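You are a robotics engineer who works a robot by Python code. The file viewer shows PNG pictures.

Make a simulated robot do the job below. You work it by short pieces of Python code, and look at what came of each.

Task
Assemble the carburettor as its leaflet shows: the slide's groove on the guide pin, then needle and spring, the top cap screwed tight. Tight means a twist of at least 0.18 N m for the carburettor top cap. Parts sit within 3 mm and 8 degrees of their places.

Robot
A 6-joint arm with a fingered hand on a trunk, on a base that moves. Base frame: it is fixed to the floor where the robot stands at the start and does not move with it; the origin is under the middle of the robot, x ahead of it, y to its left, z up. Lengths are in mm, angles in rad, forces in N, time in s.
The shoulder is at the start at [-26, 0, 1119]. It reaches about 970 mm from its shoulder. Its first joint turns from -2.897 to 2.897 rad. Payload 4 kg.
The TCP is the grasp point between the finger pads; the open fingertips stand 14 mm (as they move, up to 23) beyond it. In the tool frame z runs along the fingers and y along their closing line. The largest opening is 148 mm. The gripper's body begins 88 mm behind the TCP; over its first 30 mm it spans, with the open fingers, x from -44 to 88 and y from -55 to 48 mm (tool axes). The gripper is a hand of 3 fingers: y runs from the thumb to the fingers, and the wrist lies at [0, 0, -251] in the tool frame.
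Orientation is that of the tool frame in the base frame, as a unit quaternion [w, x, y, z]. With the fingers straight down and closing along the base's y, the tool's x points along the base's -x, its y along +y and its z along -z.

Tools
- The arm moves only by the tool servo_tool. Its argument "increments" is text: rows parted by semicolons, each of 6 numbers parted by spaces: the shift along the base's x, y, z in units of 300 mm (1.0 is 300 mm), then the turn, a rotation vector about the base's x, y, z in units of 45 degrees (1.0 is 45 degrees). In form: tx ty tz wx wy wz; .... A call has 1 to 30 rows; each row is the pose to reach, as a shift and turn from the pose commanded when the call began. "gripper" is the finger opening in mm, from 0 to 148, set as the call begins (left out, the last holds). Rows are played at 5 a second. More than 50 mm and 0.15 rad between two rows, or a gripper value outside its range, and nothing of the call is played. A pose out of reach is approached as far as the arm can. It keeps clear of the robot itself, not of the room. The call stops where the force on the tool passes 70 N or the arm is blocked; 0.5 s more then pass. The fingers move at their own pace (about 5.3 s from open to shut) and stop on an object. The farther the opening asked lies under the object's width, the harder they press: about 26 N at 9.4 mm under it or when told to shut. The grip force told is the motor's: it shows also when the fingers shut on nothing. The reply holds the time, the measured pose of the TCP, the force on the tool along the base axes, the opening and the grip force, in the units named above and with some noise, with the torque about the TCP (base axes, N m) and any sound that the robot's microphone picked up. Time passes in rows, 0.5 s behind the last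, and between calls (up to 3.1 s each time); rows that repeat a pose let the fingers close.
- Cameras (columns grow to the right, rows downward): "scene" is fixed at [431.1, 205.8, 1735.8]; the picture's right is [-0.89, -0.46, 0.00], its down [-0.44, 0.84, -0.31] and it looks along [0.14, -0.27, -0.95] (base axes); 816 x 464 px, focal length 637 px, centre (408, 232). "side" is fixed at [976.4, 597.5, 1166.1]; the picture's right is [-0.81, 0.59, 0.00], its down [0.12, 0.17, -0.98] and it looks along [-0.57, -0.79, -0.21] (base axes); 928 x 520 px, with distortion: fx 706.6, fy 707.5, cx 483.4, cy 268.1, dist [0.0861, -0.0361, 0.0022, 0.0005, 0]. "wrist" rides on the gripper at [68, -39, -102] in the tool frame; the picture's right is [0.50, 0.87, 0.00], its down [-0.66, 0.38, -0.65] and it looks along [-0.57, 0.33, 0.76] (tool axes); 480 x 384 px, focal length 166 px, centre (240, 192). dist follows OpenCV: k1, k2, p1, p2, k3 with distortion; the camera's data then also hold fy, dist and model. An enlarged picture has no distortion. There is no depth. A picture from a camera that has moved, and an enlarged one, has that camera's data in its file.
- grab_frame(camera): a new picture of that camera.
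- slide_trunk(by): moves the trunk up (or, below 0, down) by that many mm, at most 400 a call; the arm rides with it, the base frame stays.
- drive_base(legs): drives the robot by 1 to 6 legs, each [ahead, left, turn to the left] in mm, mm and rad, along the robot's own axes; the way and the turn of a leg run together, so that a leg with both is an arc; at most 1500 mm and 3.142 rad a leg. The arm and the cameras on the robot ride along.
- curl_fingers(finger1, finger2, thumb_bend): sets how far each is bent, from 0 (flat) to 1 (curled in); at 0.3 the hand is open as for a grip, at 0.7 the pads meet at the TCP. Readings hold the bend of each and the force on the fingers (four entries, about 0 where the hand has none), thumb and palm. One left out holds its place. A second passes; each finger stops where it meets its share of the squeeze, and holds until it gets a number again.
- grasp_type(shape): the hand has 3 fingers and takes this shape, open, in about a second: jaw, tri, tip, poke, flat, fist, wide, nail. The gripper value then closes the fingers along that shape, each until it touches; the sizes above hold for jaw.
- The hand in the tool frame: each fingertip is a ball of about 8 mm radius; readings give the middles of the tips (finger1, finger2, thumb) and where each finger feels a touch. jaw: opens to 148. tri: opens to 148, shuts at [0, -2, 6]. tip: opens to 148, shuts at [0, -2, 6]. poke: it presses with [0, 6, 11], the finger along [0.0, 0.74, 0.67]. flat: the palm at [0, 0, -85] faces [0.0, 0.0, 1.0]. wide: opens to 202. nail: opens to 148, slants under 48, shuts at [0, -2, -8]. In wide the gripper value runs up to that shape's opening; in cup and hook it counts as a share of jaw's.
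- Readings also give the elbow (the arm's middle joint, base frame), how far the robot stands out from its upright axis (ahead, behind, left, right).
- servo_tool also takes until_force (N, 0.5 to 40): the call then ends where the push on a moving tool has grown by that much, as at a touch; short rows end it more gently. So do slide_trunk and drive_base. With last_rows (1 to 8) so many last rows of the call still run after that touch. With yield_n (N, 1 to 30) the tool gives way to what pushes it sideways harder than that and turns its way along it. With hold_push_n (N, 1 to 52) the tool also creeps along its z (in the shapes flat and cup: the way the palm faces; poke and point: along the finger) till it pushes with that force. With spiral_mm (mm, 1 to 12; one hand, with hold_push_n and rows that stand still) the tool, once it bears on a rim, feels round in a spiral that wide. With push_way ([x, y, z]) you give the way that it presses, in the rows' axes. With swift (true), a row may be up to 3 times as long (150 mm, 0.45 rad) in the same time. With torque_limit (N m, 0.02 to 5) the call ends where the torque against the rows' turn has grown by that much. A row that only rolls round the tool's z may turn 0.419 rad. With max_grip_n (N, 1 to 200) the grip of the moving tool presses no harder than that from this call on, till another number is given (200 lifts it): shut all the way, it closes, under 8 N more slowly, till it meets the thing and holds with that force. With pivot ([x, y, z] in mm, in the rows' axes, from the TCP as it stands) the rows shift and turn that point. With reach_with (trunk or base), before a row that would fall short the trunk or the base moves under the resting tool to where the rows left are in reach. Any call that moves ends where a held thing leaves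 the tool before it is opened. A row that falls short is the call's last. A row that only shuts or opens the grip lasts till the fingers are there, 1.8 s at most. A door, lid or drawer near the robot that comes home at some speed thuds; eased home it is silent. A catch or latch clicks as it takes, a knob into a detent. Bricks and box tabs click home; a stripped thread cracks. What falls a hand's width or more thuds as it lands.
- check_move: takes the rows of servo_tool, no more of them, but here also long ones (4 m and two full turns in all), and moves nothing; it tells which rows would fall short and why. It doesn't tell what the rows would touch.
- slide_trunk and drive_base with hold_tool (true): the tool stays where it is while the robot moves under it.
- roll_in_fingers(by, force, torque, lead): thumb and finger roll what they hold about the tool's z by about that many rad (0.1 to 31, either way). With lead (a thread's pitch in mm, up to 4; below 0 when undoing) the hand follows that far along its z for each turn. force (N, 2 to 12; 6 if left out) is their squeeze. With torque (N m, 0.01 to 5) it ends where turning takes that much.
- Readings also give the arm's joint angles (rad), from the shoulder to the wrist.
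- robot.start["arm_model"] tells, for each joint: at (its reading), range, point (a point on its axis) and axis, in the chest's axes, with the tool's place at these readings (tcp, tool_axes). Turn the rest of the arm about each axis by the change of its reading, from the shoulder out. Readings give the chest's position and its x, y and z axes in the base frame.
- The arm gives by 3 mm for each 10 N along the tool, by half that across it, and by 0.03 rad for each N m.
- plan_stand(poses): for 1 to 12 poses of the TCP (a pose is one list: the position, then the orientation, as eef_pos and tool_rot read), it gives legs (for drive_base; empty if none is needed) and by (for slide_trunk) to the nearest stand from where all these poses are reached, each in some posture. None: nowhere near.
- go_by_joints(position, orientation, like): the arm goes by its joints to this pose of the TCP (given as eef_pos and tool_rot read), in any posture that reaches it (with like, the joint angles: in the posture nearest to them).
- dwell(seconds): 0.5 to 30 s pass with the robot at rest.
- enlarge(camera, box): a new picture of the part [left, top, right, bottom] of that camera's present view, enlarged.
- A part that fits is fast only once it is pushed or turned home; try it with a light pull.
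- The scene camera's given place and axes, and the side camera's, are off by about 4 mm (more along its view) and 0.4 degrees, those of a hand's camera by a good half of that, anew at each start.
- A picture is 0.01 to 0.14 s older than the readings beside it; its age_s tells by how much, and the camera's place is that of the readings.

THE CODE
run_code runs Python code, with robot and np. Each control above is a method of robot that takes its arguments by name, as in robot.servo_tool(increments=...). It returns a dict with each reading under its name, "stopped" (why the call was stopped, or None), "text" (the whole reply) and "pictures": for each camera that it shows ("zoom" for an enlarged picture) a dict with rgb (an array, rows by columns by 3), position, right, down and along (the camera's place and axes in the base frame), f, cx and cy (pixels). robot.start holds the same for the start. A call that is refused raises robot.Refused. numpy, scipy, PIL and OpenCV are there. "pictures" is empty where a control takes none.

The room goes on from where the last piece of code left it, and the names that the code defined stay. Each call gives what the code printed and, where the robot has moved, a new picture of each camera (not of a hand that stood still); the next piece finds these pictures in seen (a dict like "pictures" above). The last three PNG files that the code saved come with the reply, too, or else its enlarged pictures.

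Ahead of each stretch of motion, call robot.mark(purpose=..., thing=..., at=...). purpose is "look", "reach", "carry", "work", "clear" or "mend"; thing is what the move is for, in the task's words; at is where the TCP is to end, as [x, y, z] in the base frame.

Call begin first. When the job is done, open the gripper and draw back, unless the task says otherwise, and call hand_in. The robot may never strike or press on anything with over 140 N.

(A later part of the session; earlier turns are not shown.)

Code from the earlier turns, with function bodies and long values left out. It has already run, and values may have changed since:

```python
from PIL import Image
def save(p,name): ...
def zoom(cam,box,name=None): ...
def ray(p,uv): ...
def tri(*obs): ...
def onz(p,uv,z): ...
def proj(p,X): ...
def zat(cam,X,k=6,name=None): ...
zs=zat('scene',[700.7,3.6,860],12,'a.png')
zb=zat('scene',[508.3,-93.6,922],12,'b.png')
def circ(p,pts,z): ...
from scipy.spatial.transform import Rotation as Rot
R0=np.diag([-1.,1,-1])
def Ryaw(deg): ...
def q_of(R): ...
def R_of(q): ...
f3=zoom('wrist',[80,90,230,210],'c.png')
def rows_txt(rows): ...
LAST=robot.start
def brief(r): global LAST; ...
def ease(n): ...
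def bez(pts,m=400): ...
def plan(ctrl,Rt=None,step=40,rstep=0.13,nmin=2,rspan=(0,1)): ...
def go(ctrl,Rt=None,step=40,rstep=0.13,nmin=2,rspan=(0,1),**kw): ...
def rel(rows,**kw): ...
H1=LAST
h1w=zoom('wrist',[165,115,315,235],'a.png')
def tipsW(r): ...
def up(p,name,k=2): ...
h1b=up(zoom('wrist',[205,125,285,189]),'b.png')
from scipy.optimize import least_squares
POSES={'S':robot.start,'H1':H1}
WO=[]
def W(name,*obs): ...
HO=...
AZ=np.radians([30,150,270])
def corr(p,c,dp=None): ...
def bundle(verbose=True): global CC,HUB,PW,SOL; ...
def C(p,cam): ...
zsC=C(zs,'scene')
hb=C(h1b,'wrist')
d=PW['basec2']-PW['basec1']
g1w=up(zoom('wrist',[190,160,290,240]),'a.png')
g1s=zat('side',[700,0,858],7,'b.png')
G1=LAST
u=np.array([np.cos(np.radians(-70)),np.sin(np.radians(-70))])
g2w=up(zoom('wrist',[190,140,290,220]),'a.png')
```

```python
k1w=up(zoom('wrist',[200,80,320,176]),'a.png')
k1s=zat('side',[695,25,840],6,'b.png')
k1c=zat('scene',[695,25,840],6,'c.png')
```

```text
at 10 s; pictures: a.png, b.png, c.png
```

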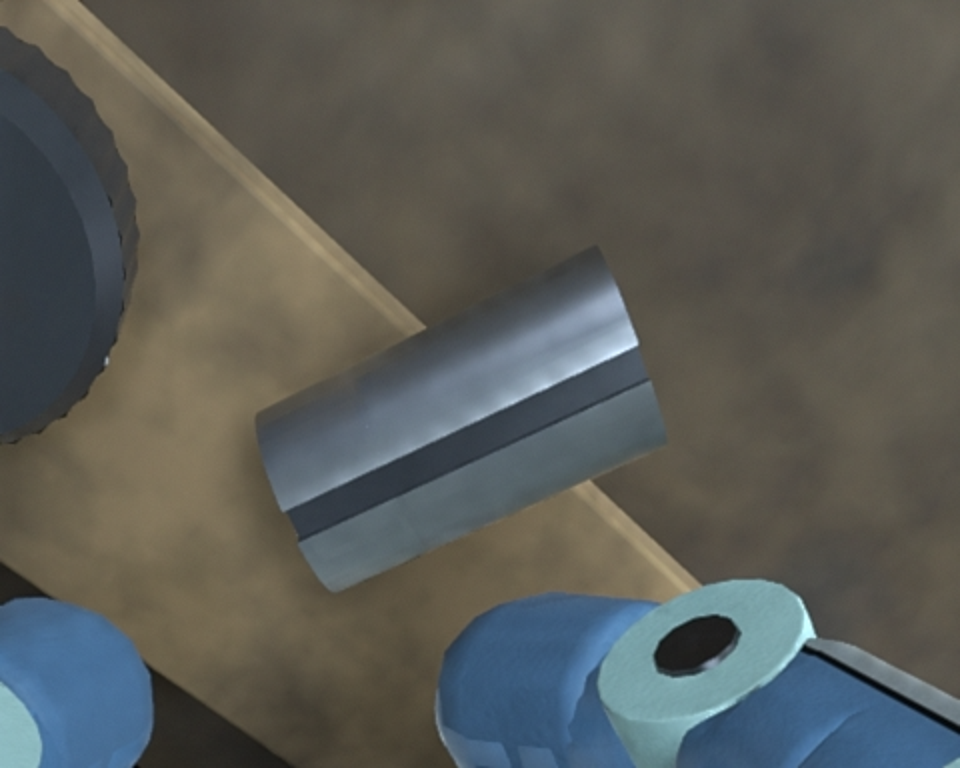

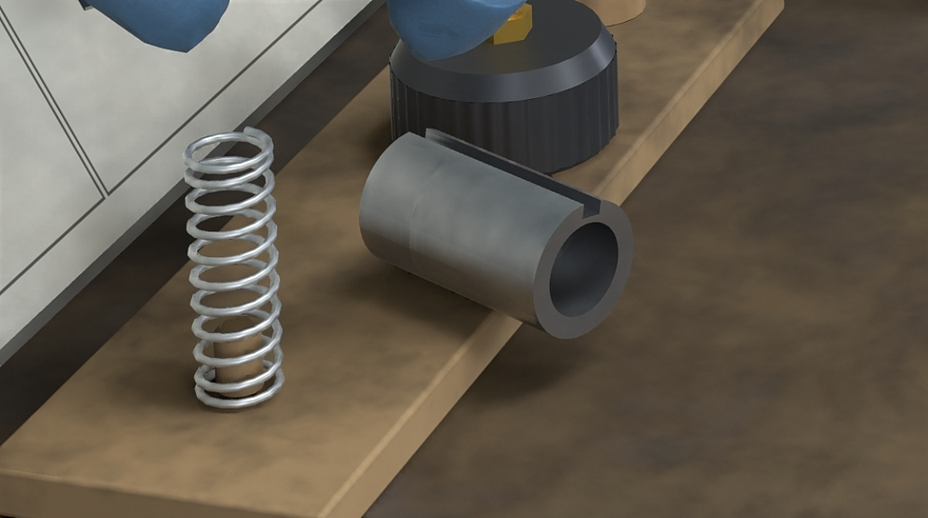

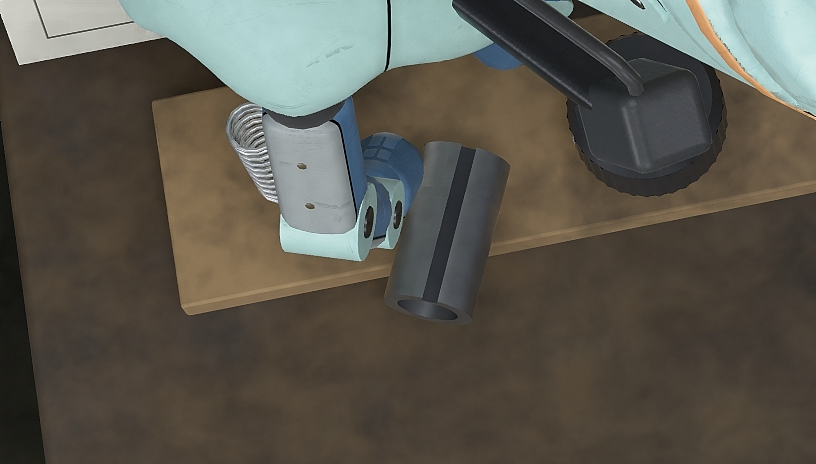

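```python
K1=LAST
kw_,ks_,kc_=C(k1w,'wrist'),C(k1s,'side'),C(k1c,'scene')
oa=tri((kw_,(639,345)),(ks_,(600,199)),(kc_,(438,302)));ob=tri((kw_,(650,381)),(ks_,(582,205)),(kc_,(422,298)))
ca=tri((kw_,(285,511)),(ks_,(427,128)),(kc_,(477,149)));cb_=tri((kw_,(299,541)),(ks_,(409,133)),(kc_,(462,146)))
oc=tri((ks_,(583,268)),(kc_,(428,308)))
for t in (oa,ob,ca,cb_,oc): print(t)
ax=(oa[0]+ob[0]-ca[0]-cb_[0])/2;print(ax,np.linalg.norm(ax),np.degrees(np.arctan2(ax[1],ax[0])))
e=PW['b3'];ed=np.array([np.cos(np.radians(38.7)),np.sin(np.radians(38.7)),0]);en=np.array([-ed[1],ed[0],0])
print('overhang',(oc[0]-e)@en/((ax/np.linalg.norm(ax))@en))
AM=robot.start['arm_model']
def fk(q,r=None,allp=False):
    r=r or LAST
    R=np.eye(3);t=np.zeros(3);pts=[]
    for i in range(7):
        a=np.array(AM['axis'][i]);p=np.array(AM['point'][i]);pts.append(R@p+t)
        if np.linalg.norm(a)<.5: continue
        Ri=Rot.from_rotvec(a/np.linalg.norm(a)*(q[i]-AM['at'][i])).as_matrix()
        t=t+R@(p-Ri@p);R=R@Ri
    Cx=np.array(r['chest axes']).T;cp=np.array(r['chest position'])
    P=cp+Cx@(R@np.array(AM['tcp'])+t);RR=Cx@R@np.array(AM['tool_axes']).T
    return (P,RR,cp+np.array(pts)@Cx.T) if allp else (P,RR)
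def ik(P,R,q0=None):
    q0=np.array(LAST['joint angles'] if q0 is None else q0,float)
    def f(q):
        p,RR=fk(q);return np.r_[(p-P)/300,Rot.from_matrix(RR@R.T).as_rotvec(),q[2]]
    s=least_squares(f,q0);return s.x,s.cost
print(fk(LAST['joint angles'])[0],LAST['eef_pos'])
az=np.degrees(np.arctan2(ax[1],ax[0]));a=np.array([np.cos(np.radians(az)),np.sin(np.radians(az)),0]);lat=np.cross(a,[0,0,1])
for t in (40,45):
    Rg=Rot.from_rotvec(-lat*np.radians(90-t)).as_matrix()@Ryaw(az-90)
    pin=oc[0]-a*14;Pg=pin-Rg@np.array([0,11.7,6])
    q,c=ik(Pg,Rg);print(t,Rg[:,2],Pg,q,c)
    Ri=Rot.from_euler('z',-51.4-(az-180),degrees=True).as_matrix()@Rot.from_rotvec(lat*np.pi/2).as_matrix()@Rg
    Pi=PW['bore']+[0,0,11]-Ri@np.array([0,11.7,6])
    q,c=ik(Pi,Ri);print(Ri[:,2],Pi,q,c,fk(q,allp=True)[2][5])
```

```text
(array([677.45,  34.68, 849.13]), [array([-0.7, -0.2, -0.3]), array([ 0.1, -0.1,  0.2]), array([0.7, 0.3, 0.1])])
(array([681.17,  35.64, 849.62]), [array([-0.6, -0.2, -0.3]), array([ 0.1, -0.1,  0.2]), array([0.6, 0.3, 0.1])])
(array([688.36,  -3.62, 849.3 ]), [array([-0.6, -0.2, -0.3]), array([ 0. , -0.1,  0.2]), array([0.6, 0.3, 0.1])])
(array([691.93,  -2.67, 849.77]), [array([-0.6, -0.1, -0.3]), array([-0.1, -0. ,  0.1]), array([0.7, 0.1, 0.2])])
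(array([681.05,  34.88, 838.3 ]), [array([ 0.1, -0.1,  0.1]), array([-0.1,  0.1, -0.1])])
[-10.84  38.31  -0.16] 39.81239803296287 105.79919443301094
overhang 18.17459759894026
[704.76  -4.54 887.49] [703.5, -5.6, 888.7]
40 [ 0.21 -0.74 -0.64] [685.65  18.59 851.12] [-0.15  0.83 -0.    1.69 -1.31  0.93 -0.62] 1.6743038780632121e-22
[-0.4   0.5  -0.77] [ 515.26 -107.96  931.01] [ 0.63  0.82  0.    1.32  0.24  1.58 -2.98] 9.29116179956762e-31 [ 615.82 -233.89 1123.06]
45 [ 0.19 -0.68 -0.71] [685.95  17.53 850.82] [-0.12  0.8  -0.    1.69 -1.24  0.85 -0.71] 1.082114947011903e-25
[-0.44  0.55 -0.71] [ 515.07 -107.72  929.91] [ 0.63  0.89 -0.    1.23  0.25  1.69 -2.98] 1.437188412902126e-29 [ 625.69 -246.26 1107.18]
at 10 s; pictures: none, as the robot has not moved
```

```python
k2w=up(zoom('wrist',[200,80,320,176]),'a.png')
k2c=zat('scene',[685,15,840],12,'b.png')
k2s=zoom('side',[280,230,480,342],'c.png')
print(k1w['position'],k2w['position'],k1w['along']*100,k2w['along']*100)
print(proj(C(k2s,'side'),C(k2w,'wrist')['position']))
```

```text
[624.9   8.7 990.6] [624.9   8.7 990.6] [ 64.46 -11.63 -75.56] [ 64.46 -11.63 -75.56]
[664.16 336.84]
at 10 s; pictures: a.png, b.png, c.png
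```

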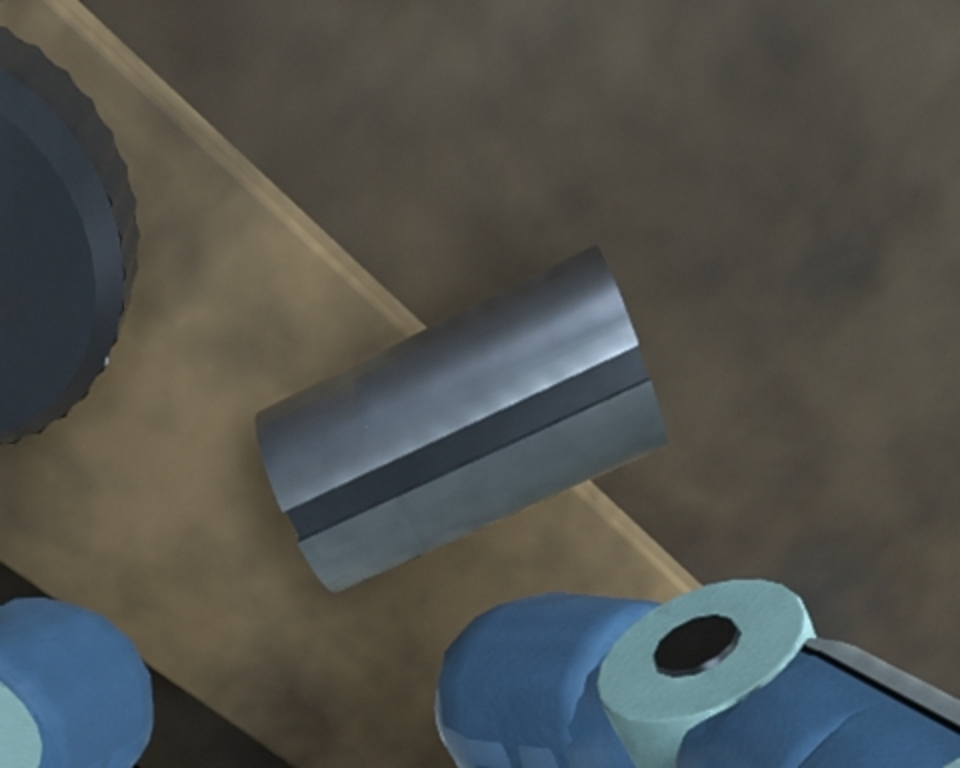

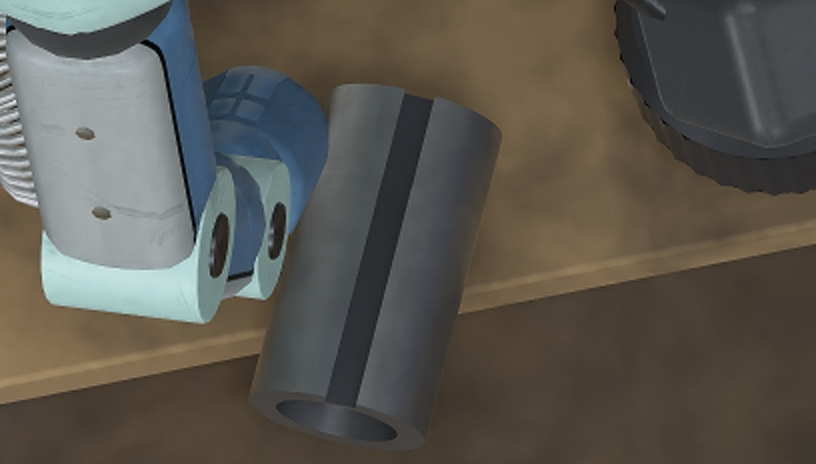

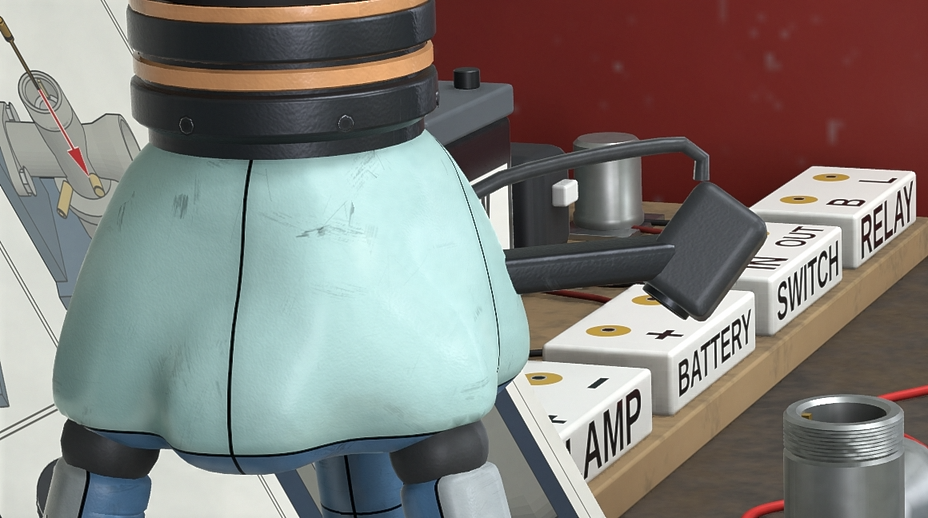

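```python
print(robot.grab_frame(camera='wrist')['text'])
def camA(p): return np.array([p['right'],p['down'],p['along']],float).T
ms=[];rs=[]
for r in (robot.start,H1,G1,K1):
    p=r['pictures']['wrist'];R=R_of(r['tool_rot'])
    ms.append(R.T@(p['position']-np.array(r['eef_pos'])));rs.append(R.T@camA(p));print(ms[-1])
MT=np.mean(ms,0);MR=Rot.from_matrix(rs).mean().as_matrix()
def settled(r,p):
    R=Rot.from_matrix(camA(p)@MR.T).as_matrix();q=dict(r);q['eef_pos']=np.array(p['position'])-R@MT;q['tool_rot']=q_of(R);return q
POSES['H1']=settled(H1,h1w);POSES['K1']=settled(K1,k2w)
for n in POSES: print(n,POSES[n]['eef_pos'],Rot.from_matrix(R_of(POSES[n]['tool_rot'])@R0.T).as_euler('ZYX',degrees=True))
k3a=up(zoom('wrist',[55,20,225,156]),'a.png')
k3b=up(zoom('wrist',[105,100,365,308]),'b.png')
k3s=zoom('side',[260,350,440,451],'c.png')
```

```text
taken
[  69.22  -41.94 -101.8 ]
Traceback (most recent call last):
  File "code20", line 6, in <module>
    p=r['pictures']['wrist'];R=R_of(r['tool_rot'])
      ~~~~~~~~~~~~~^^^^^^^^^
KeyError: 'wrist'
at 10 s; pictures: none, as the robot has not moved
```

```python
for i in range(3):
    rr=robot.grab_frame(camera='wrist');print(rr.keys(),rr['pictures']['wrist']['position'],rr['pictures']['wrist']['right']*100,rr.get('eef_pos'),rr.get('time'))
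rr=robot.enlarge(camera='wrist',box=[55,20,225,156]);print(rr.keys(),rr['text'])
for r,p in ((robot.start,robot.start['pictures']['wrist']),(robot.start,f3),(H1,h1w),(G1,g1w),(K1,g2w),(K1,k1w)):
    R=R_of(r['tool_rot']);print(R.T@(p['position']-np.array(r['eef_pos'])),(R.T@camA(p)).T.ravel()*100)
k3a=up(zoom('wrist',[55,20,225,156]),'a.png')
k3b=up(zoom('wrist',[105,100,365,308]),'b.png')
k3s=zoom('side',[260,350,440,451],'c.png')
```

```text
dict_keys(['stopped', 'text', 'taken', 'pictures']) [624.9   8.7 990.6] [17.84 98.39  0.06] None None
dict_keys(['stopped', 'text', 'taken', 'pictures']) [624.9   8.7 990.6] [17.84 98.39  0.06] None None
dict_keys(['stopped', 'text', 'taken', 'pictures']) [624.9   8.7 990.6] [17.84 98.39  0.06] None None
dict_keys(['stopped', 'text', '2.82 times; it has an f, cx and cy of its own', 'pictures']) 2.82 times; it has an f, cx and cy of its own
[  69.22  -41.94 -101.8 ] [ 50.23  86.46   0.08 -65.39  38.05 -65.39 -56.57  32.8   75.66]
[  69.22  -41.94 -101.8 ] [ 50.23  86.46   0.08 -65.39  38.05 -65.39 -56.57  32.8   75.66]
[  68.69  -40.76 -100.97] [ 49.98  86.61  -0.07 -65.6   37.79 -65.35 -56.57  32.71  75.71]
[  68.5   -39.98 -100.8 ] [ 49.88  86.67  -0.19 -65.67  37.67 -65.34 -56.56  32.72  75.71]
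[  69.38  -39.54 -102.23] [ 49.77  86.73   0.15 -65.49  37.69 -65.49 -56.86  32.51  75.56]
[  69.38  -39.54 -101.93] [ 49.78  86.72   0.14 -65.51  37.7  -65.47 -56.83  32.51  75.58]
at 10 s; pictures: a.png, b.png, c.png
```

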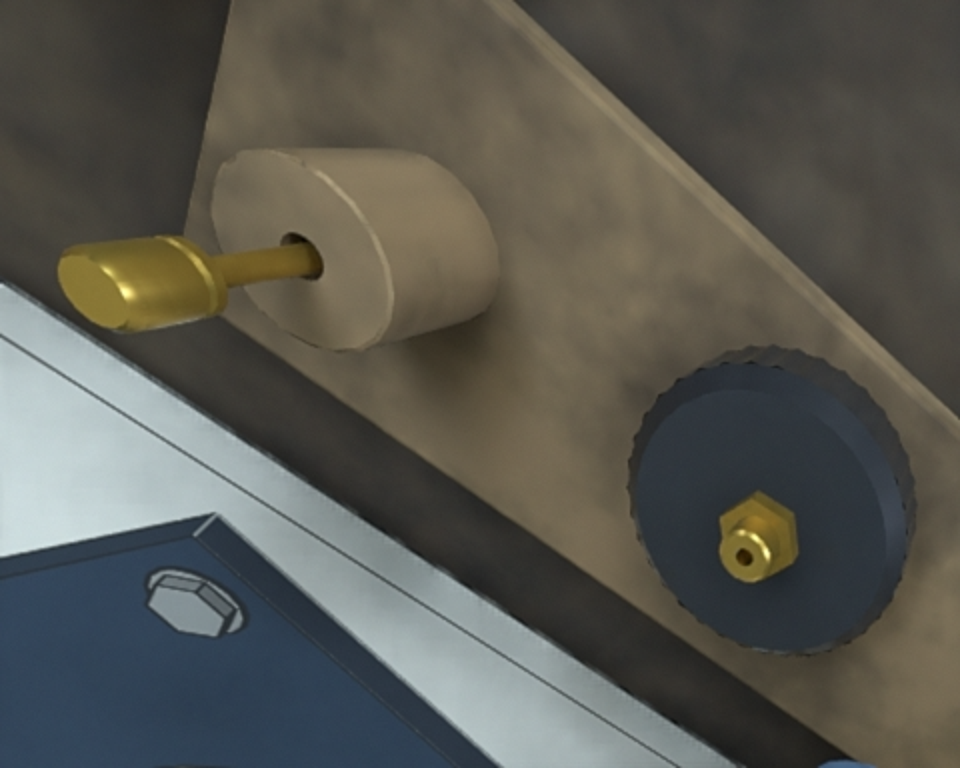

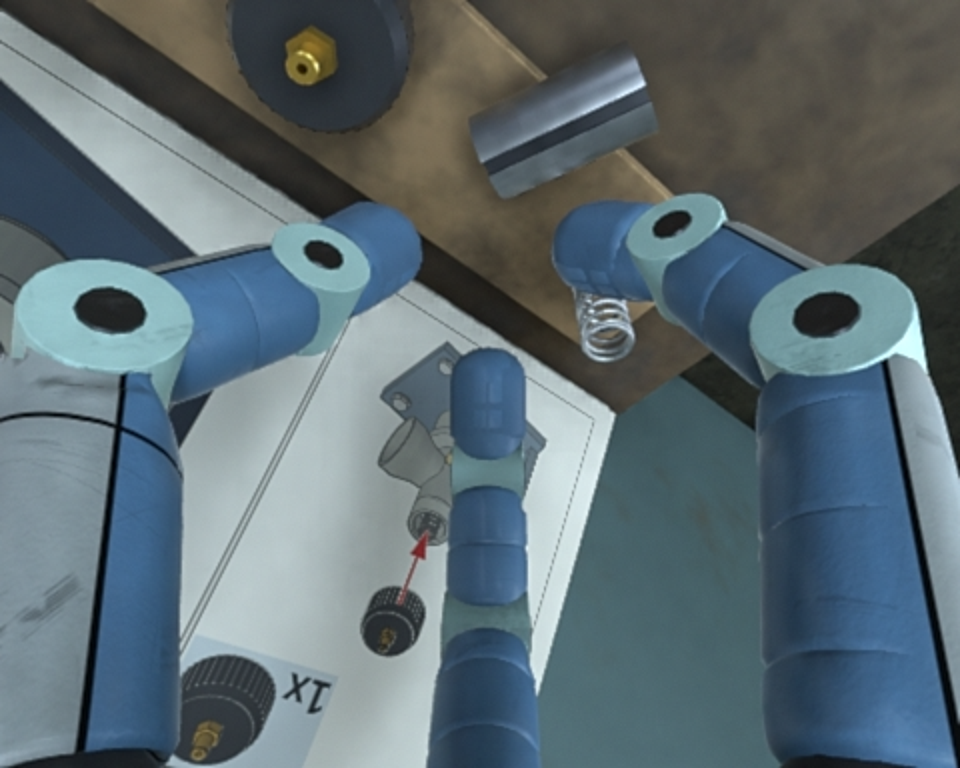

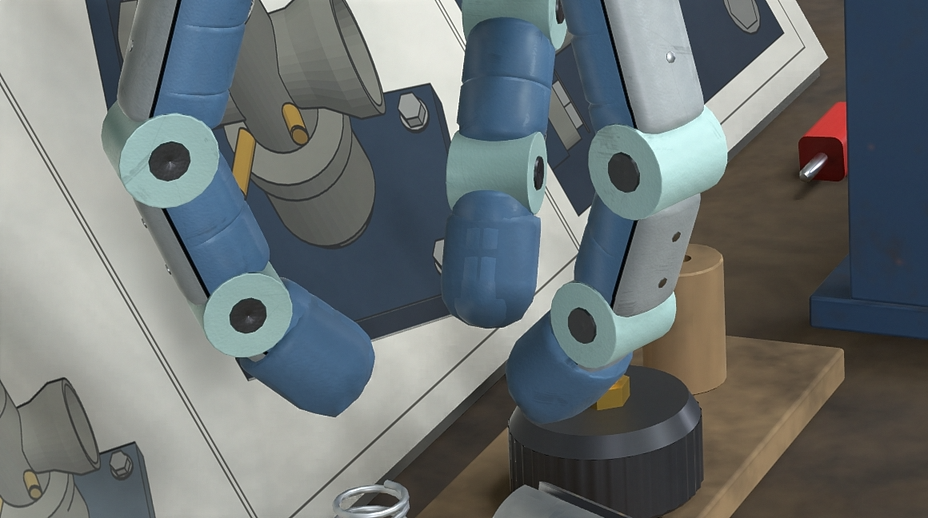

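```python
MT=np.array([68.,-39.3,-102])
def Wp(p,r):
    q=dict(p);q['position']=np.array(r['eef_pos'])+R_of(r['tool_rot'])@MT;return q
POSES={'S':robot.start,'H1':H1,'K1':K1}
W('nipple',('wrist',k3a,(744,557),'K1',1.5));W('needle',('wrist',k3a,(92,291),'K1',2));W('holder',('wrist',k3a,(301,256),'K1',1.5))
W('spring',('wrist',g2w,(764,500),'K1',4))
W('oa',('wrist',k2w,(639,345),'K1',2),('side',k1s,(600,199),None,2),('scene',k2c,(358,400),None,2))
W('ob',('wrist',k2w,(650,381),'K1',2),('side',k1s,(582,205),None,2),('scene',k2c,(327,392),None,2))
W('ca',('wrist',k2w,(285,511),'K1',2),('side',k1s,(427,128),None,2),('scene',k2c,(436,96),None,2))
W('cb',('wrist',k2w,(299,541),'K1',2),('side',k1s,(409,133),None,2),('scene',k2c,(405,88),None,2))
W('oc',('side',k1s,(583,268),None,1.5),('scene',k2c,(337,421),None,2))
HO+=[('K1',0,0,'wrist',k3b,(827,314),1.5),('K1',2,0,'wrist',k3b,(110,310),1.5),('K1',0,1,'wrist',k3b,(673,223),1),('K1',2,1,'wrist',k3b,(323,254),1),
('K1',1,0,'side',k3s,(169,161),1),('K1',1,1,'side',k3s,(247,316),1),('K1',2,1,'side',k3s,(539,173),1),('K1',0,0,'side',k3s,(623,172),1),('K1',0,1,'side',k3s,(581,325),1),
('K1',0,0,'scene',k2c,(218,245),2),('K1',0,1,'scene',k2c,(277,230),2)]
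GIV={n:None for n in POSES}
for i,o in enumerate(WO):
    if o[1]=='wrist':
        q=Wp(o[2],POSES[o[4]]);GIV[o[4]]=o[2]['position']-q['position'];WO[i]=(o[0],o[1],q)+o[3:]
for i,o in enumerate(HO):
    if o[3]=='wrist': HO[i]=o[:4]+(Wp(o[4],POSES[o[0]]),)+o[5:]
print(GIV)
DPS=1.0
def bundle():
    global CC,PW,SOL,HUB
    names=sorted({o[0] for o in WO});pn=list(POSES)
    def unpack(x):
        cc={k:x[7*i:7*i+7] for i,k in enumerate(('scene','side','wrist'))};i=21
        pw={n:x[i+3*j:i+3*j+3] for j,n in enumerate(names)};i+=3*len(names)
        w=x[i:i+6].reshape(3,2);i+=6
        ps={n:x[i+19*j:i+19*j+19] for j,n in enumerate(pn)}
        return cc,pw,w,ps
    x0=[np.zeros(21)]+[tri(*[(o[2],o[3]) for o in WO if o[0]==n])[0] for n in names]+[[9,8]*3]
    for n in pn:
        rt=np.linalg.norm(np.array(POSES[n]['fingertips'])[:,:2],axis=1).mean()
        x0.append(np.r_[0,0,0,55,-41,rt+12,-10,np.zeros(12)])
    x0=np.concatenate(x0)
    def res(x,show=False):
        cc,pw,w,ps=unpack(x);out=[]
        for n,cam,p,uv,po,sg in WO:
            e=proj(corr(p,cc[cam],ps[po][:3] if po else None),pw[n])-uv;out.append(e/sg)
            if show and np.abs(e/sg).max()>1.5: print(n,cam,po,e)
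        for po,fi,j,cam,p,uv,sg in HO:
            r=POSES[po];R=R_of(r['tool_rot']);P=np.array(r['eef_pos'])+ps[po][:3]
            q=corr(p,cc[cam],ps[po][:3] if cam=='wrist' else None)
            er=np.array([np.cos(AZ[fi]),np.sin(AZ[fi]),0]);et=np.array([-er[1],er[0],0])
            s=np.sign((q['position']-P)@(R@et))
            d=ps[po][7:].reshape(3,2,2)[fi,j]
            X=P+R@(er*(ps[po][3+2*j]+d[0])+np.array([0,0,ps[po][4+2*j]+d[1]])+s*w[fi,j]*et)
            e=proj(q,X)-uv;out.append(e/sg)
            if show and np.abs(e/sg).max()>1.5: print(po,fi,j,cam,e)
        for k in cc: out.append(cc[k]/(np.array([4,4,6,.4,.4,.4,.1])*(0.6 if k=='wrist' else 1)))
        for n in pn: out+= [ps[n][:3]/DPS,ps[n][7:]/3,(ps[n][3:7]-[55,-35,45,-10])/100]
        out.append((w-w.mean(0)).ravel()/0.4)
        L=[]
        for n in pn:
            ft=np.array(POSES[n]['fingertips']);t=np.c_[np.linalg.norm(ft[:,:2],axis=1),ft[:,2]]
            J=ps[n][3:7].reshape(1,2,2)+ps[n][7:].reshape(3,2,2)
            L.append(np.r_[np.linalg.norm(J[:,0]-J[:,1],axis=1),np.linalg.norm(t-J[:,1],axis=1)])
        L=np.array(L);out.append(((L-L.mean(0))/[.1,.1,.1,.3,.3,.3]).ravel())
        if show: print('links',L.mean(0))
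        return np.concatenate(out)
    s=least_squares(res,x0);CC,PW,w,HUB=unpack(s.x);SOL=s
    sd=unpack(np.sqrt(np.diag(np.linalg.inv(s.jac.T@s.jac))))
    res(s.x,True);print('cost',2*s.cost,len(s.fun)-len(s.x),'w',w.ravel())
    for k in CC: print(k,CC[k],sd[0][k])
    for n in names: print(n,PW[n],sd[1][n])
    for n in pn: print(n,HUB[n])
bundle()
```

```text
{'S': array([-1.22, -2.64, -0.2 ]), 'H1': array([-1.46, -0.69, -1.03]), 'K1': array([-1.21,  0.71, -0.07])}
links [33.9  34.03 34.07 23.16 22.65 22.44]
cost 45.96172335163289 154 w [9.08 8.48 9.23 8.46 9.16 8.4 ]
scene [ 1.99 -0.08 -1.16  0.15  0.04  0.38 -0.03] [1.65 1.45 2.54 0.11 0.11 0.1  0.1 ]
side [-2.18  1.09  6.3  -0.05  0.04  0.13  0.01] [1.36 1.97 2.07 0.13 0.09 0.1  0.1 ]
wrist [ 2.66 -3.2   3.08 -0.18 -0.04 -0.08  0.01] [0.32 0.72 0.93 0.11 0.11 0.11 0.06]
b1 [773.05  17.98 827.85] [0.87 0.86 1.44]
b3 [583.44 -64.14 828.28] [0.73 0.86 1.47]
basec1 [524.61 -33.03 828.23] [0.82 0.88 1.49]
basec2 [ 439.34 -101.17  827.63] [0.92 0.96 1.6 ]
bore [506.97 -97.73 924.51] [0.68 0.73 1.31]
ca [687.69  -3.85 849.64] [0.71 0.73 1.34]
cb [691.32  -2.96 850.07] [0.72 0.73 1.34]
holder [619.89 -70.7  856.4 ] [0.67 0.75 1.36]
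needle [620.15 -72.78 884.46] [0.66 0.75 1.34]
nipple [658.08 -34.26 858.44] [0.68 0.72 1.33]
oa [676.79  34.33 849.41] [0.7  0.72 1.31]
ob [680.47  35.27 849.85] [0.7  0.72 1.31]
oc [680.66  35.62 839.13] [0.72 0.76 1.33]
pt1 [567.85 -86.15 904.84] [0.77 0.9  1.45]
slide [700.33  -0.67 868.31] [0.7  0.71 1.3 ]
spring [732.65  20.43 868.06] [0.76 0.75 1.33]
S [ -0.06  -0.42   0.84  66.29 -48.19  78.09 -16.3    0.32  -0.13   0.07  -0.13  -0.1   -0.24  -0.5   -0.08  -0.21   0.36   0.46   0.2 ]
H1 [  0.3    0.05  -0.34  55.89 -42.49  42.58 -11.45  -0.4    0.12   2.2    1.24  -0.31   0.36   2.01   1.52   0.71  -0.49  -4.22  -2.76]
K1 [ -0.15   0.63  -0.43  52.97 -41.76  38.39 -11.31  -0.64   0.19   1.98   1.45  -0.67   0.16   1.71   1.49   1.31  -0.36  -3.7   -2.95]
at 10 s; pictures: none, as the robot has not moved
```

```python
from PIL import ImageDraw
def CW(p,r=None): return corr(Wp(p,r or LAST),CC['wrist'])
def overlay(q,name,balls=(),lines=()):
    im=Image.fromarray(np.asarray(q['rgb']).astype(np.uint8));d=ImageDraw.Draw(im)
    for X,rad in balls:
        u,v=proj(q,X);k=q['f']*rad/((np.array(X)-q['position'])@q['along'])
        d.ellipse([u-k,v-k,u+k,v+k],outline=(255,0,0));d.line([u-4,v,u+4,v],fill=(255,255,0));d.line([u,v-4,u,v+4],fill=(255,255,0))
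    for L in lines:
        d.line([tuple(x) for x in proj(q,np.array(L))],fill=(0,255,0))
    im.save(name)
T=tipsW(K1)
overlay(C(k3s,'side'),'a.png',[(t+HUB['K1'][:3],8) for t in T])
overlay(CW(g2w,K1),'b.png',[(t,8) for t in T])
```

```text
at 10 s; pictures: a.png, b.png
```

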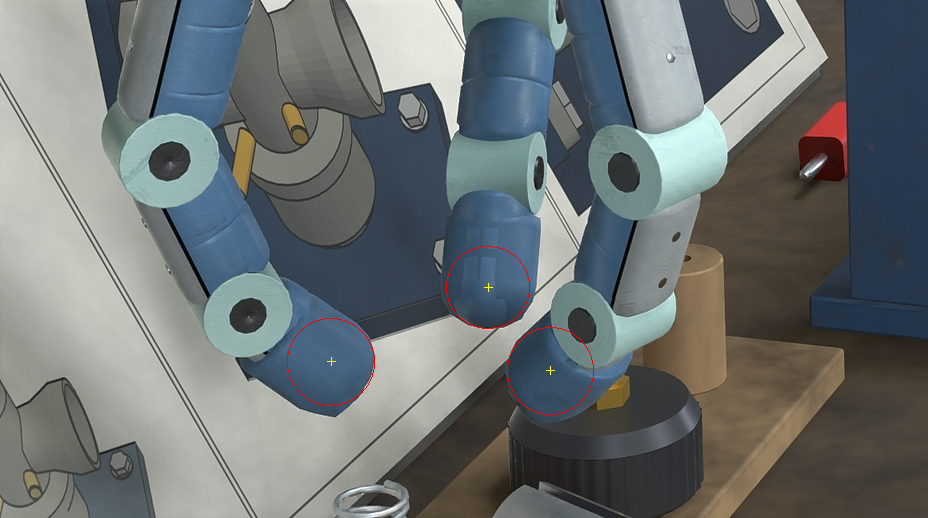

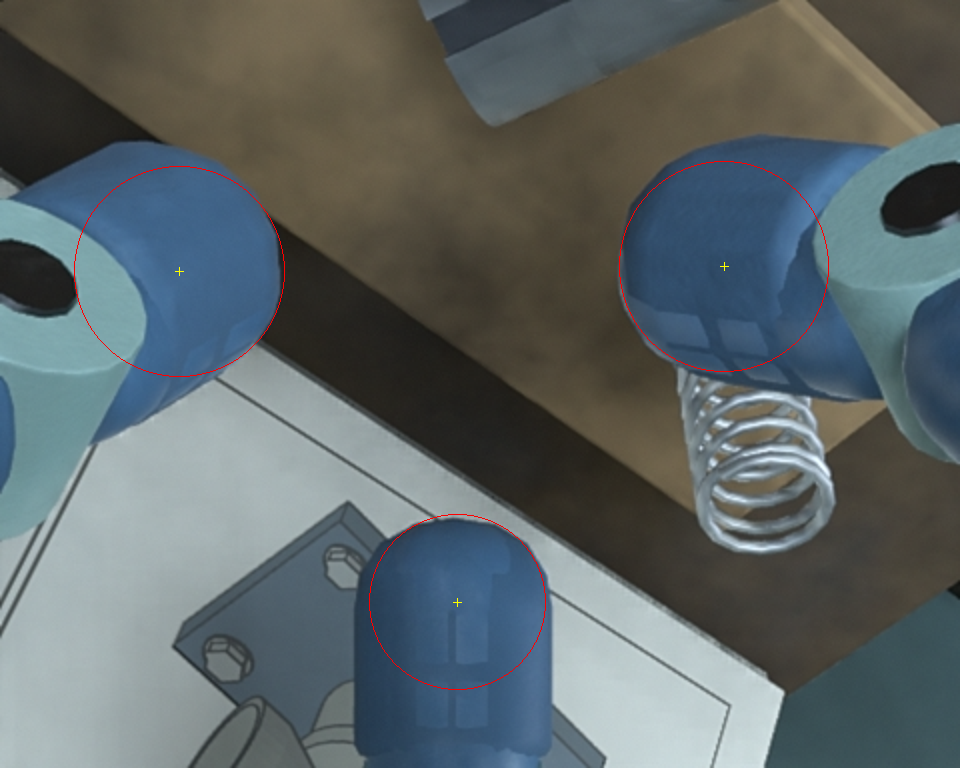

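```python
def hand_spheres(op):
    rho=op/2+8;S=[]
    for i,a_ in enumerate(AZ):
        er=np.array([np.cos(a_),np.sin(a_),0]);ez=np.array([0,0,1.])
        J=[(rho,6,10),(rho+16,-10,12),(56+(rho-29)*.45,-42,13),(38,-88,13)]
        for (r0,z0,s0),(r1,z1,s1) in zip(J[:-1],J[1:]):
            for u in (0,.33,.66): S.append((er*(r0+(r1-r0)*u)+ez*(z0+(z1-z0)*u),s0,'f%d'%i))
    S+=[(np.array([0,0,-115.]),50,'body'),(np.array([0,0,-180.]),40,'neck'),(np.array([0,0,-251.]),60,'wrist')]
    al=np.array([-.566,.327,.757])
    for k in (3,15,28): S.append((MT-al*k,12,'cam'))
    return S
LB0=np.array([484.,-239,826]);LB1=np.array([808.5,24,826]);LT=np.array([96.,-116,259])
def d_leaf(X):
    e1=LB1-LB0;v=X-LB0;u=np.clip(v@e1/(e1@e1),0,1);w=np.clip(v@LT/(LT@LT),0,1);return np.linalg.norm(v-u*e1-w*LT)
def d_cyl(X,c,rad,top): return np.hypot(max(0,np.hypot(*(X[:2]-c))-rad),max(0,X[2]-top))
def d_plate(X):
    A=np.array([565.,-88.5]);B=np.array([527.,-42]);u=np.clip((X[:2]-A)@(B-A)/((B-A)@(B-A)),0,1);return d_cyl(X,A+u*(B-A),6,905)
OBS={'table':lambda X:X[2]-820,'leaflet':d_leaf,'spring':lambda X:d_cyl(X,PW['spring'][:2],7,869),'needle':lambda X:d_cyl(X,PW['needle'][:2],6,885),
 'cap':lambda X:min(d_cyl(X,PW['nipple'][:2],20,847),d_cyl(X,PW['nipple'][:2],6,859)),'plate':d_plate,'tower':lambda X:d_cyl(X,PW['bore'][:2],16,924.5)}
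def clear(rows,op,skip=()):
    p0=np.array(LAST['eef_pos']);Rc=R_of(LAST['tool_rot']);best={};q=LAST['joint angles'];Q=[]
    for i,r in enumerate(rows):
        P=p0+np.array(r[:3])*300;R=Rot.from_rotvec(np.array(r[3:])*np.pi/4).as_matrix()@Rc
        q,c=ik(P,R,q);Q.append(q)
        for c,rad,n in hand_spheres(op):
            X=P+R@c
            for k,f in OBS.items():
                if k in skip: continue
                d=f(X)-rad
                if k not in best or d<best[k][0]: best[k]=(round(float(d),1),n,i)
    Q=np.array(Q);print(len(rows),'rows',best);print('q end',Q[-1],'max dq',np.abs(np.diff(Q,axis=0)).max(0),'min j6',Q[:,5].min())
    print(robot.check_move(increments=rows_txt(rows))['text'])
ax=(PW['oa']+PW['ob']-PW['ca']-PW['cb'])/2;az=np.degrees(np.arctan2(ax[1],ax[0]));a=np.array([np.cos(np.radians(az)),np.sin(np.radians(az)),0]);lat=np.cross(a,[0,0,1])
tt=38
Rg=Rot.from_rotvec(-lat*np.radians(90-tt)).as_matrix()@Ryaw(az-210)
ec=np.array([np.cos(np.radians(-30)),np.sin(np.radians(-30)),0])
PINT=ec*10.97+[0,0,6]
pin=PW['oc']-a*16.5;pin[2]=840.8
Pg=pin-Rg@PINT;print(az,Pg,Rg@ec,Pg+Rg@MT)
rows=plan([[700,0,900],Pg+[0,0,45],Pg+[0,0,24]],Rg)
clear(rows,41)
```

```text
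105.8844948914802 [685.73  17.8  853.14] [-0.17  0.59 -0.79] [650.46 141.61 854.05]
18 rows {'table': (32.2, 'f0', 17), 'leaflet': (33.0, 'f1', 0), 'spring': (8.6, 'f0', 17), 'needle': (47.2, 'f2', 2), 'cap': (22.3, 'f2', 0), 'plate': (89.7, 'f2', 5), 'tower': (128.8, 'f2', 6)}
q end [-0.16  0.79 -0.    1.71 -1.31  0.97  1.46] max dq [0.04 0.03 0.   0.06 0.22 0.08 0.33] min j6 0.5074527162478747
every row is in reach
fingertips at the last pose, as now bent (base frame): [[705.0, 27.0, 863.0], [691.0, 0.0, 891.0], [665.0, 15.0, 864.0]]
at 10 s; pictures: scene, wrist, side
```

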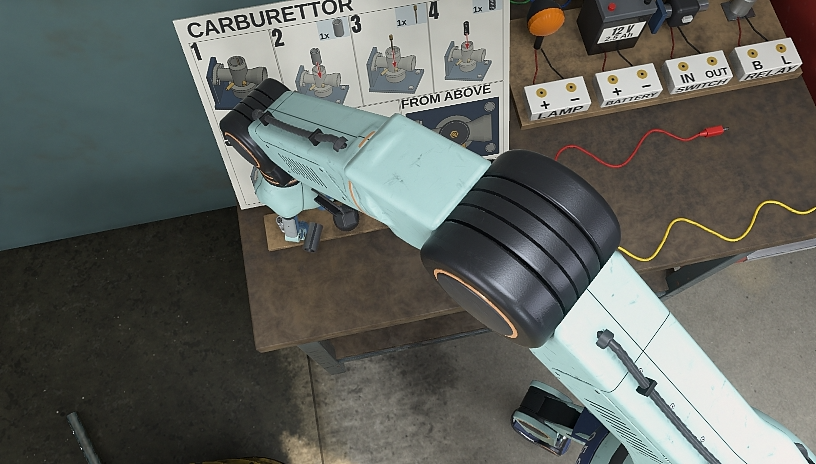

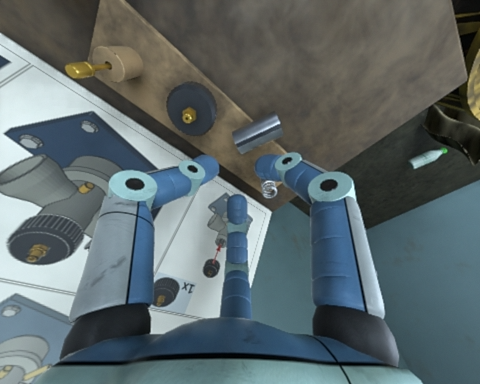

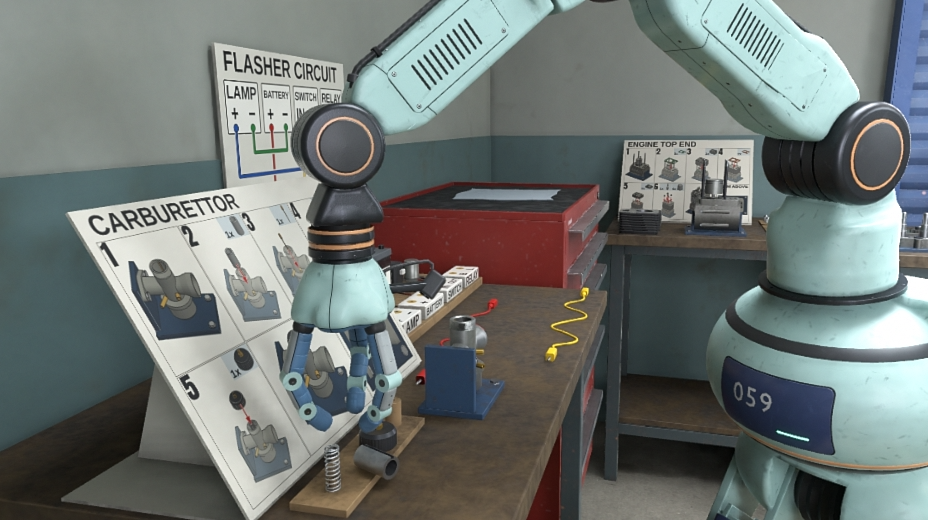

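```python
robot.mark(purpose='mend',thing='slide',at=[float(v) for v in Pg])
r=go([[698,-2,925],Pg+[0,0,65],Pg+[0,0,30]],Rg,rstep=0.09,gripper=41,max_grip_n=10)
m1w=up(zoom('wrist',[170,105,310,217]),'a.png')
m1s=zat('side',[688,22,858],5,'b.png')
def ring(c,axis,rad,n=48):
    axis=np.array(axis,float)/np.linalg.norm(axis);u=np.cross(axis,[.3,.5,.81]);u/=np.linalg.norm(u);v=np.cross(axis,u)
    t=np.linspace(0,2*np.pi,n+1)[:,None];return np.array(c)+rad*(u*np.cos(t)+v*np.sin(t))
L=[ring(PW['oc'],a,11),ring(PW['oc'],a,7.5)]
overlay(CW(m1w),'a.png',[(t,8) for t in tipsW(LAST)],L);overlay(C(m1s,'side'),'b.png',[(t,8) for t in tipsW(LAST)],L)
```

```text
time: 14.7
eef_pos: [685.3, 18.3, 883.0]
tool_rot: [0.407, 0.707, 0.555, -0.166]
force: [-0.1, 0.4, -1.0]
wrist_torque: [-0.04, 0.06, -0.01]
grip_width: 40.8
grip_force: 0.0
shape: jaw
bend: [0.59, 0.59, 0.59]
finger forces: [0.1, 0.1, 0.0, 0.0, 0.1, 0.0]
fingertips: [[24.4, 14.1, 6.0], [-24.9, 14.2, 5.9], [0.2, -29.0, 6.1]]
joint angles: [-0.159, 0.778, 0.0, 1.7, -1.3, 0.972, 1.438]
elbow: [429.4, 169.8, 1317.9]
joints allow a turn about the tool's z of: [1.571, -4.363]
trunk travel left (down, up): [-269.0, 48.0]
robot x, y, heading: [139.7, 123.6, -0.0]
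stands out: [596.0, 282.0, 357.0, 260.0]
chest position: [84.6, 124.3, 1122.3]
chest axes: [[0.9904, -0.0001, -0.1383], [0.0001, 1.0, -0.0001], [0.1383, 0.0001, 0.9904]]
yaw,pitch,roll [-116.92  -43.29   32.48]
at 15 s; pictures: scene, wrist, side, a.png, b.png
```

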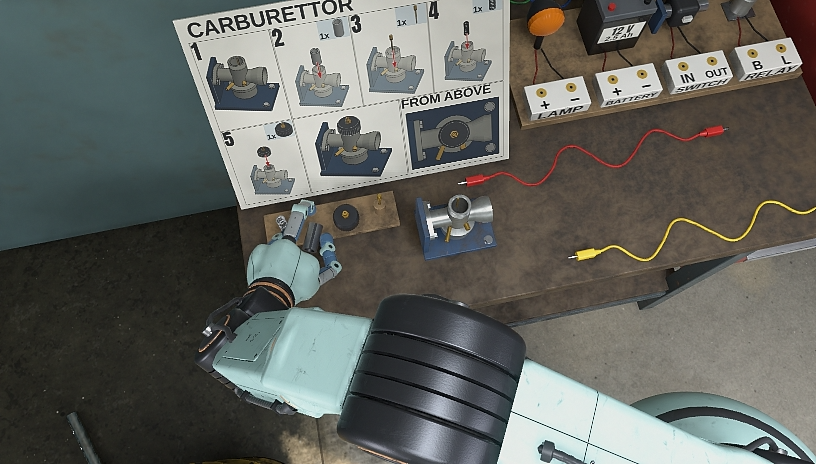

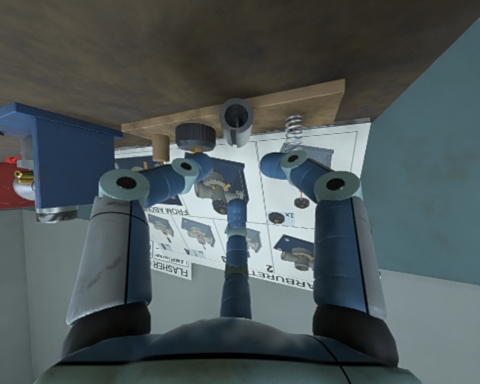

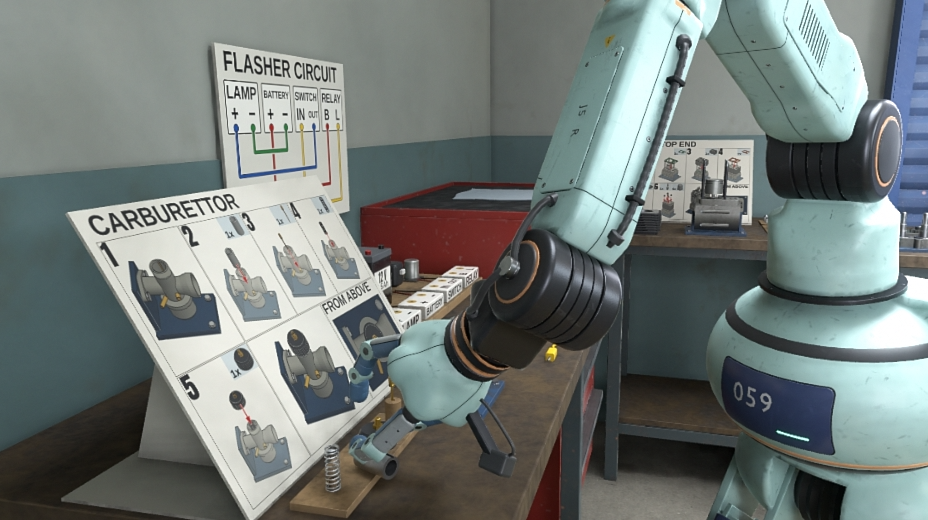

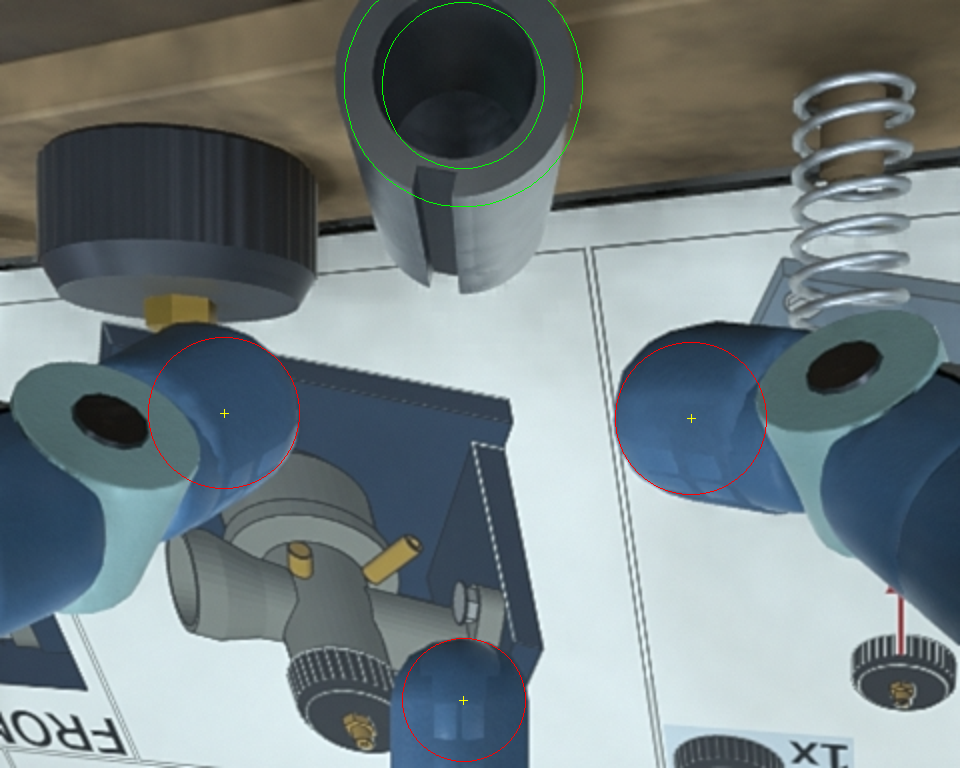

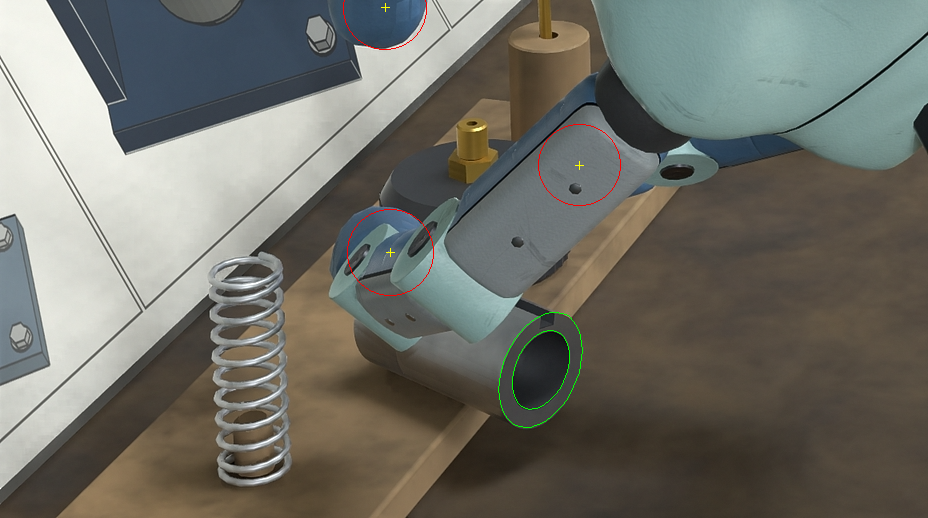

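```python
M1=LAST
m1f=up(zoom('wrist',[0,70,200,230]),None);m1g=up(zoom('wrist',[200,70,360,198]),None)
r=rel([[0,0,-z] for z in (3,8,13,18,22,26,29,30.3)],until_force=2)
m2w=up(zoom('wrist',[170,105,310,217]),'a.png')
m2c=zat('scene',[688,22,845],7,'b.png')
overlay(CW(m2w),'a.png',[(t,8) for t in tipsW(LAST)],L)
```

```text
time: 16.6
eef_pos: [686.6, 18.3, 852.2]
tool_rot: [0.406, 0.709, 0.553, -0.163]
force: [0.7, -0.8, 0.7]
wrist_torque: [0.03, 0.0, -0.01]
grip_width: 40.8
grip_force: 0.1
shape: jaw
bend: [0.59, 0.59, 0.59]
finger forces: [0.0, 0.0, 0.0, 0.0, 0.1, 0.0]
fingertips: [[24.4, 14.1, 6.0], [-24.9, 14.2, 5.9], [0.2, -29.0, 6.1]]
joint angles: [-0.157, 0.843, 0.0, 1.682, -1.335, 0.956, 1.497]
elbow: [438.6, 174.3, 1293.5]
joints allow a turn about the tool's z of: [1.396, -4.363]
trunk travel left (down, up): [-269.0, 48.0]
robot x, y, heading: [139.7, 123.6, -0.0]
stands out: [596.0, 282.0, 357.0, 260.0]
chest position: [84.5, 124.2, 1122.3]
chest axes: [[0.9904, -0.0001, -0.1382], [0.0001, 1.0, 0.0], [0.1382, 0.0, 0.9904]]
yaw,pitch,roll [-117.21  -42.86   32.65]
at 17 s; pictures: scene, wrist, side, b.png, a.png
```

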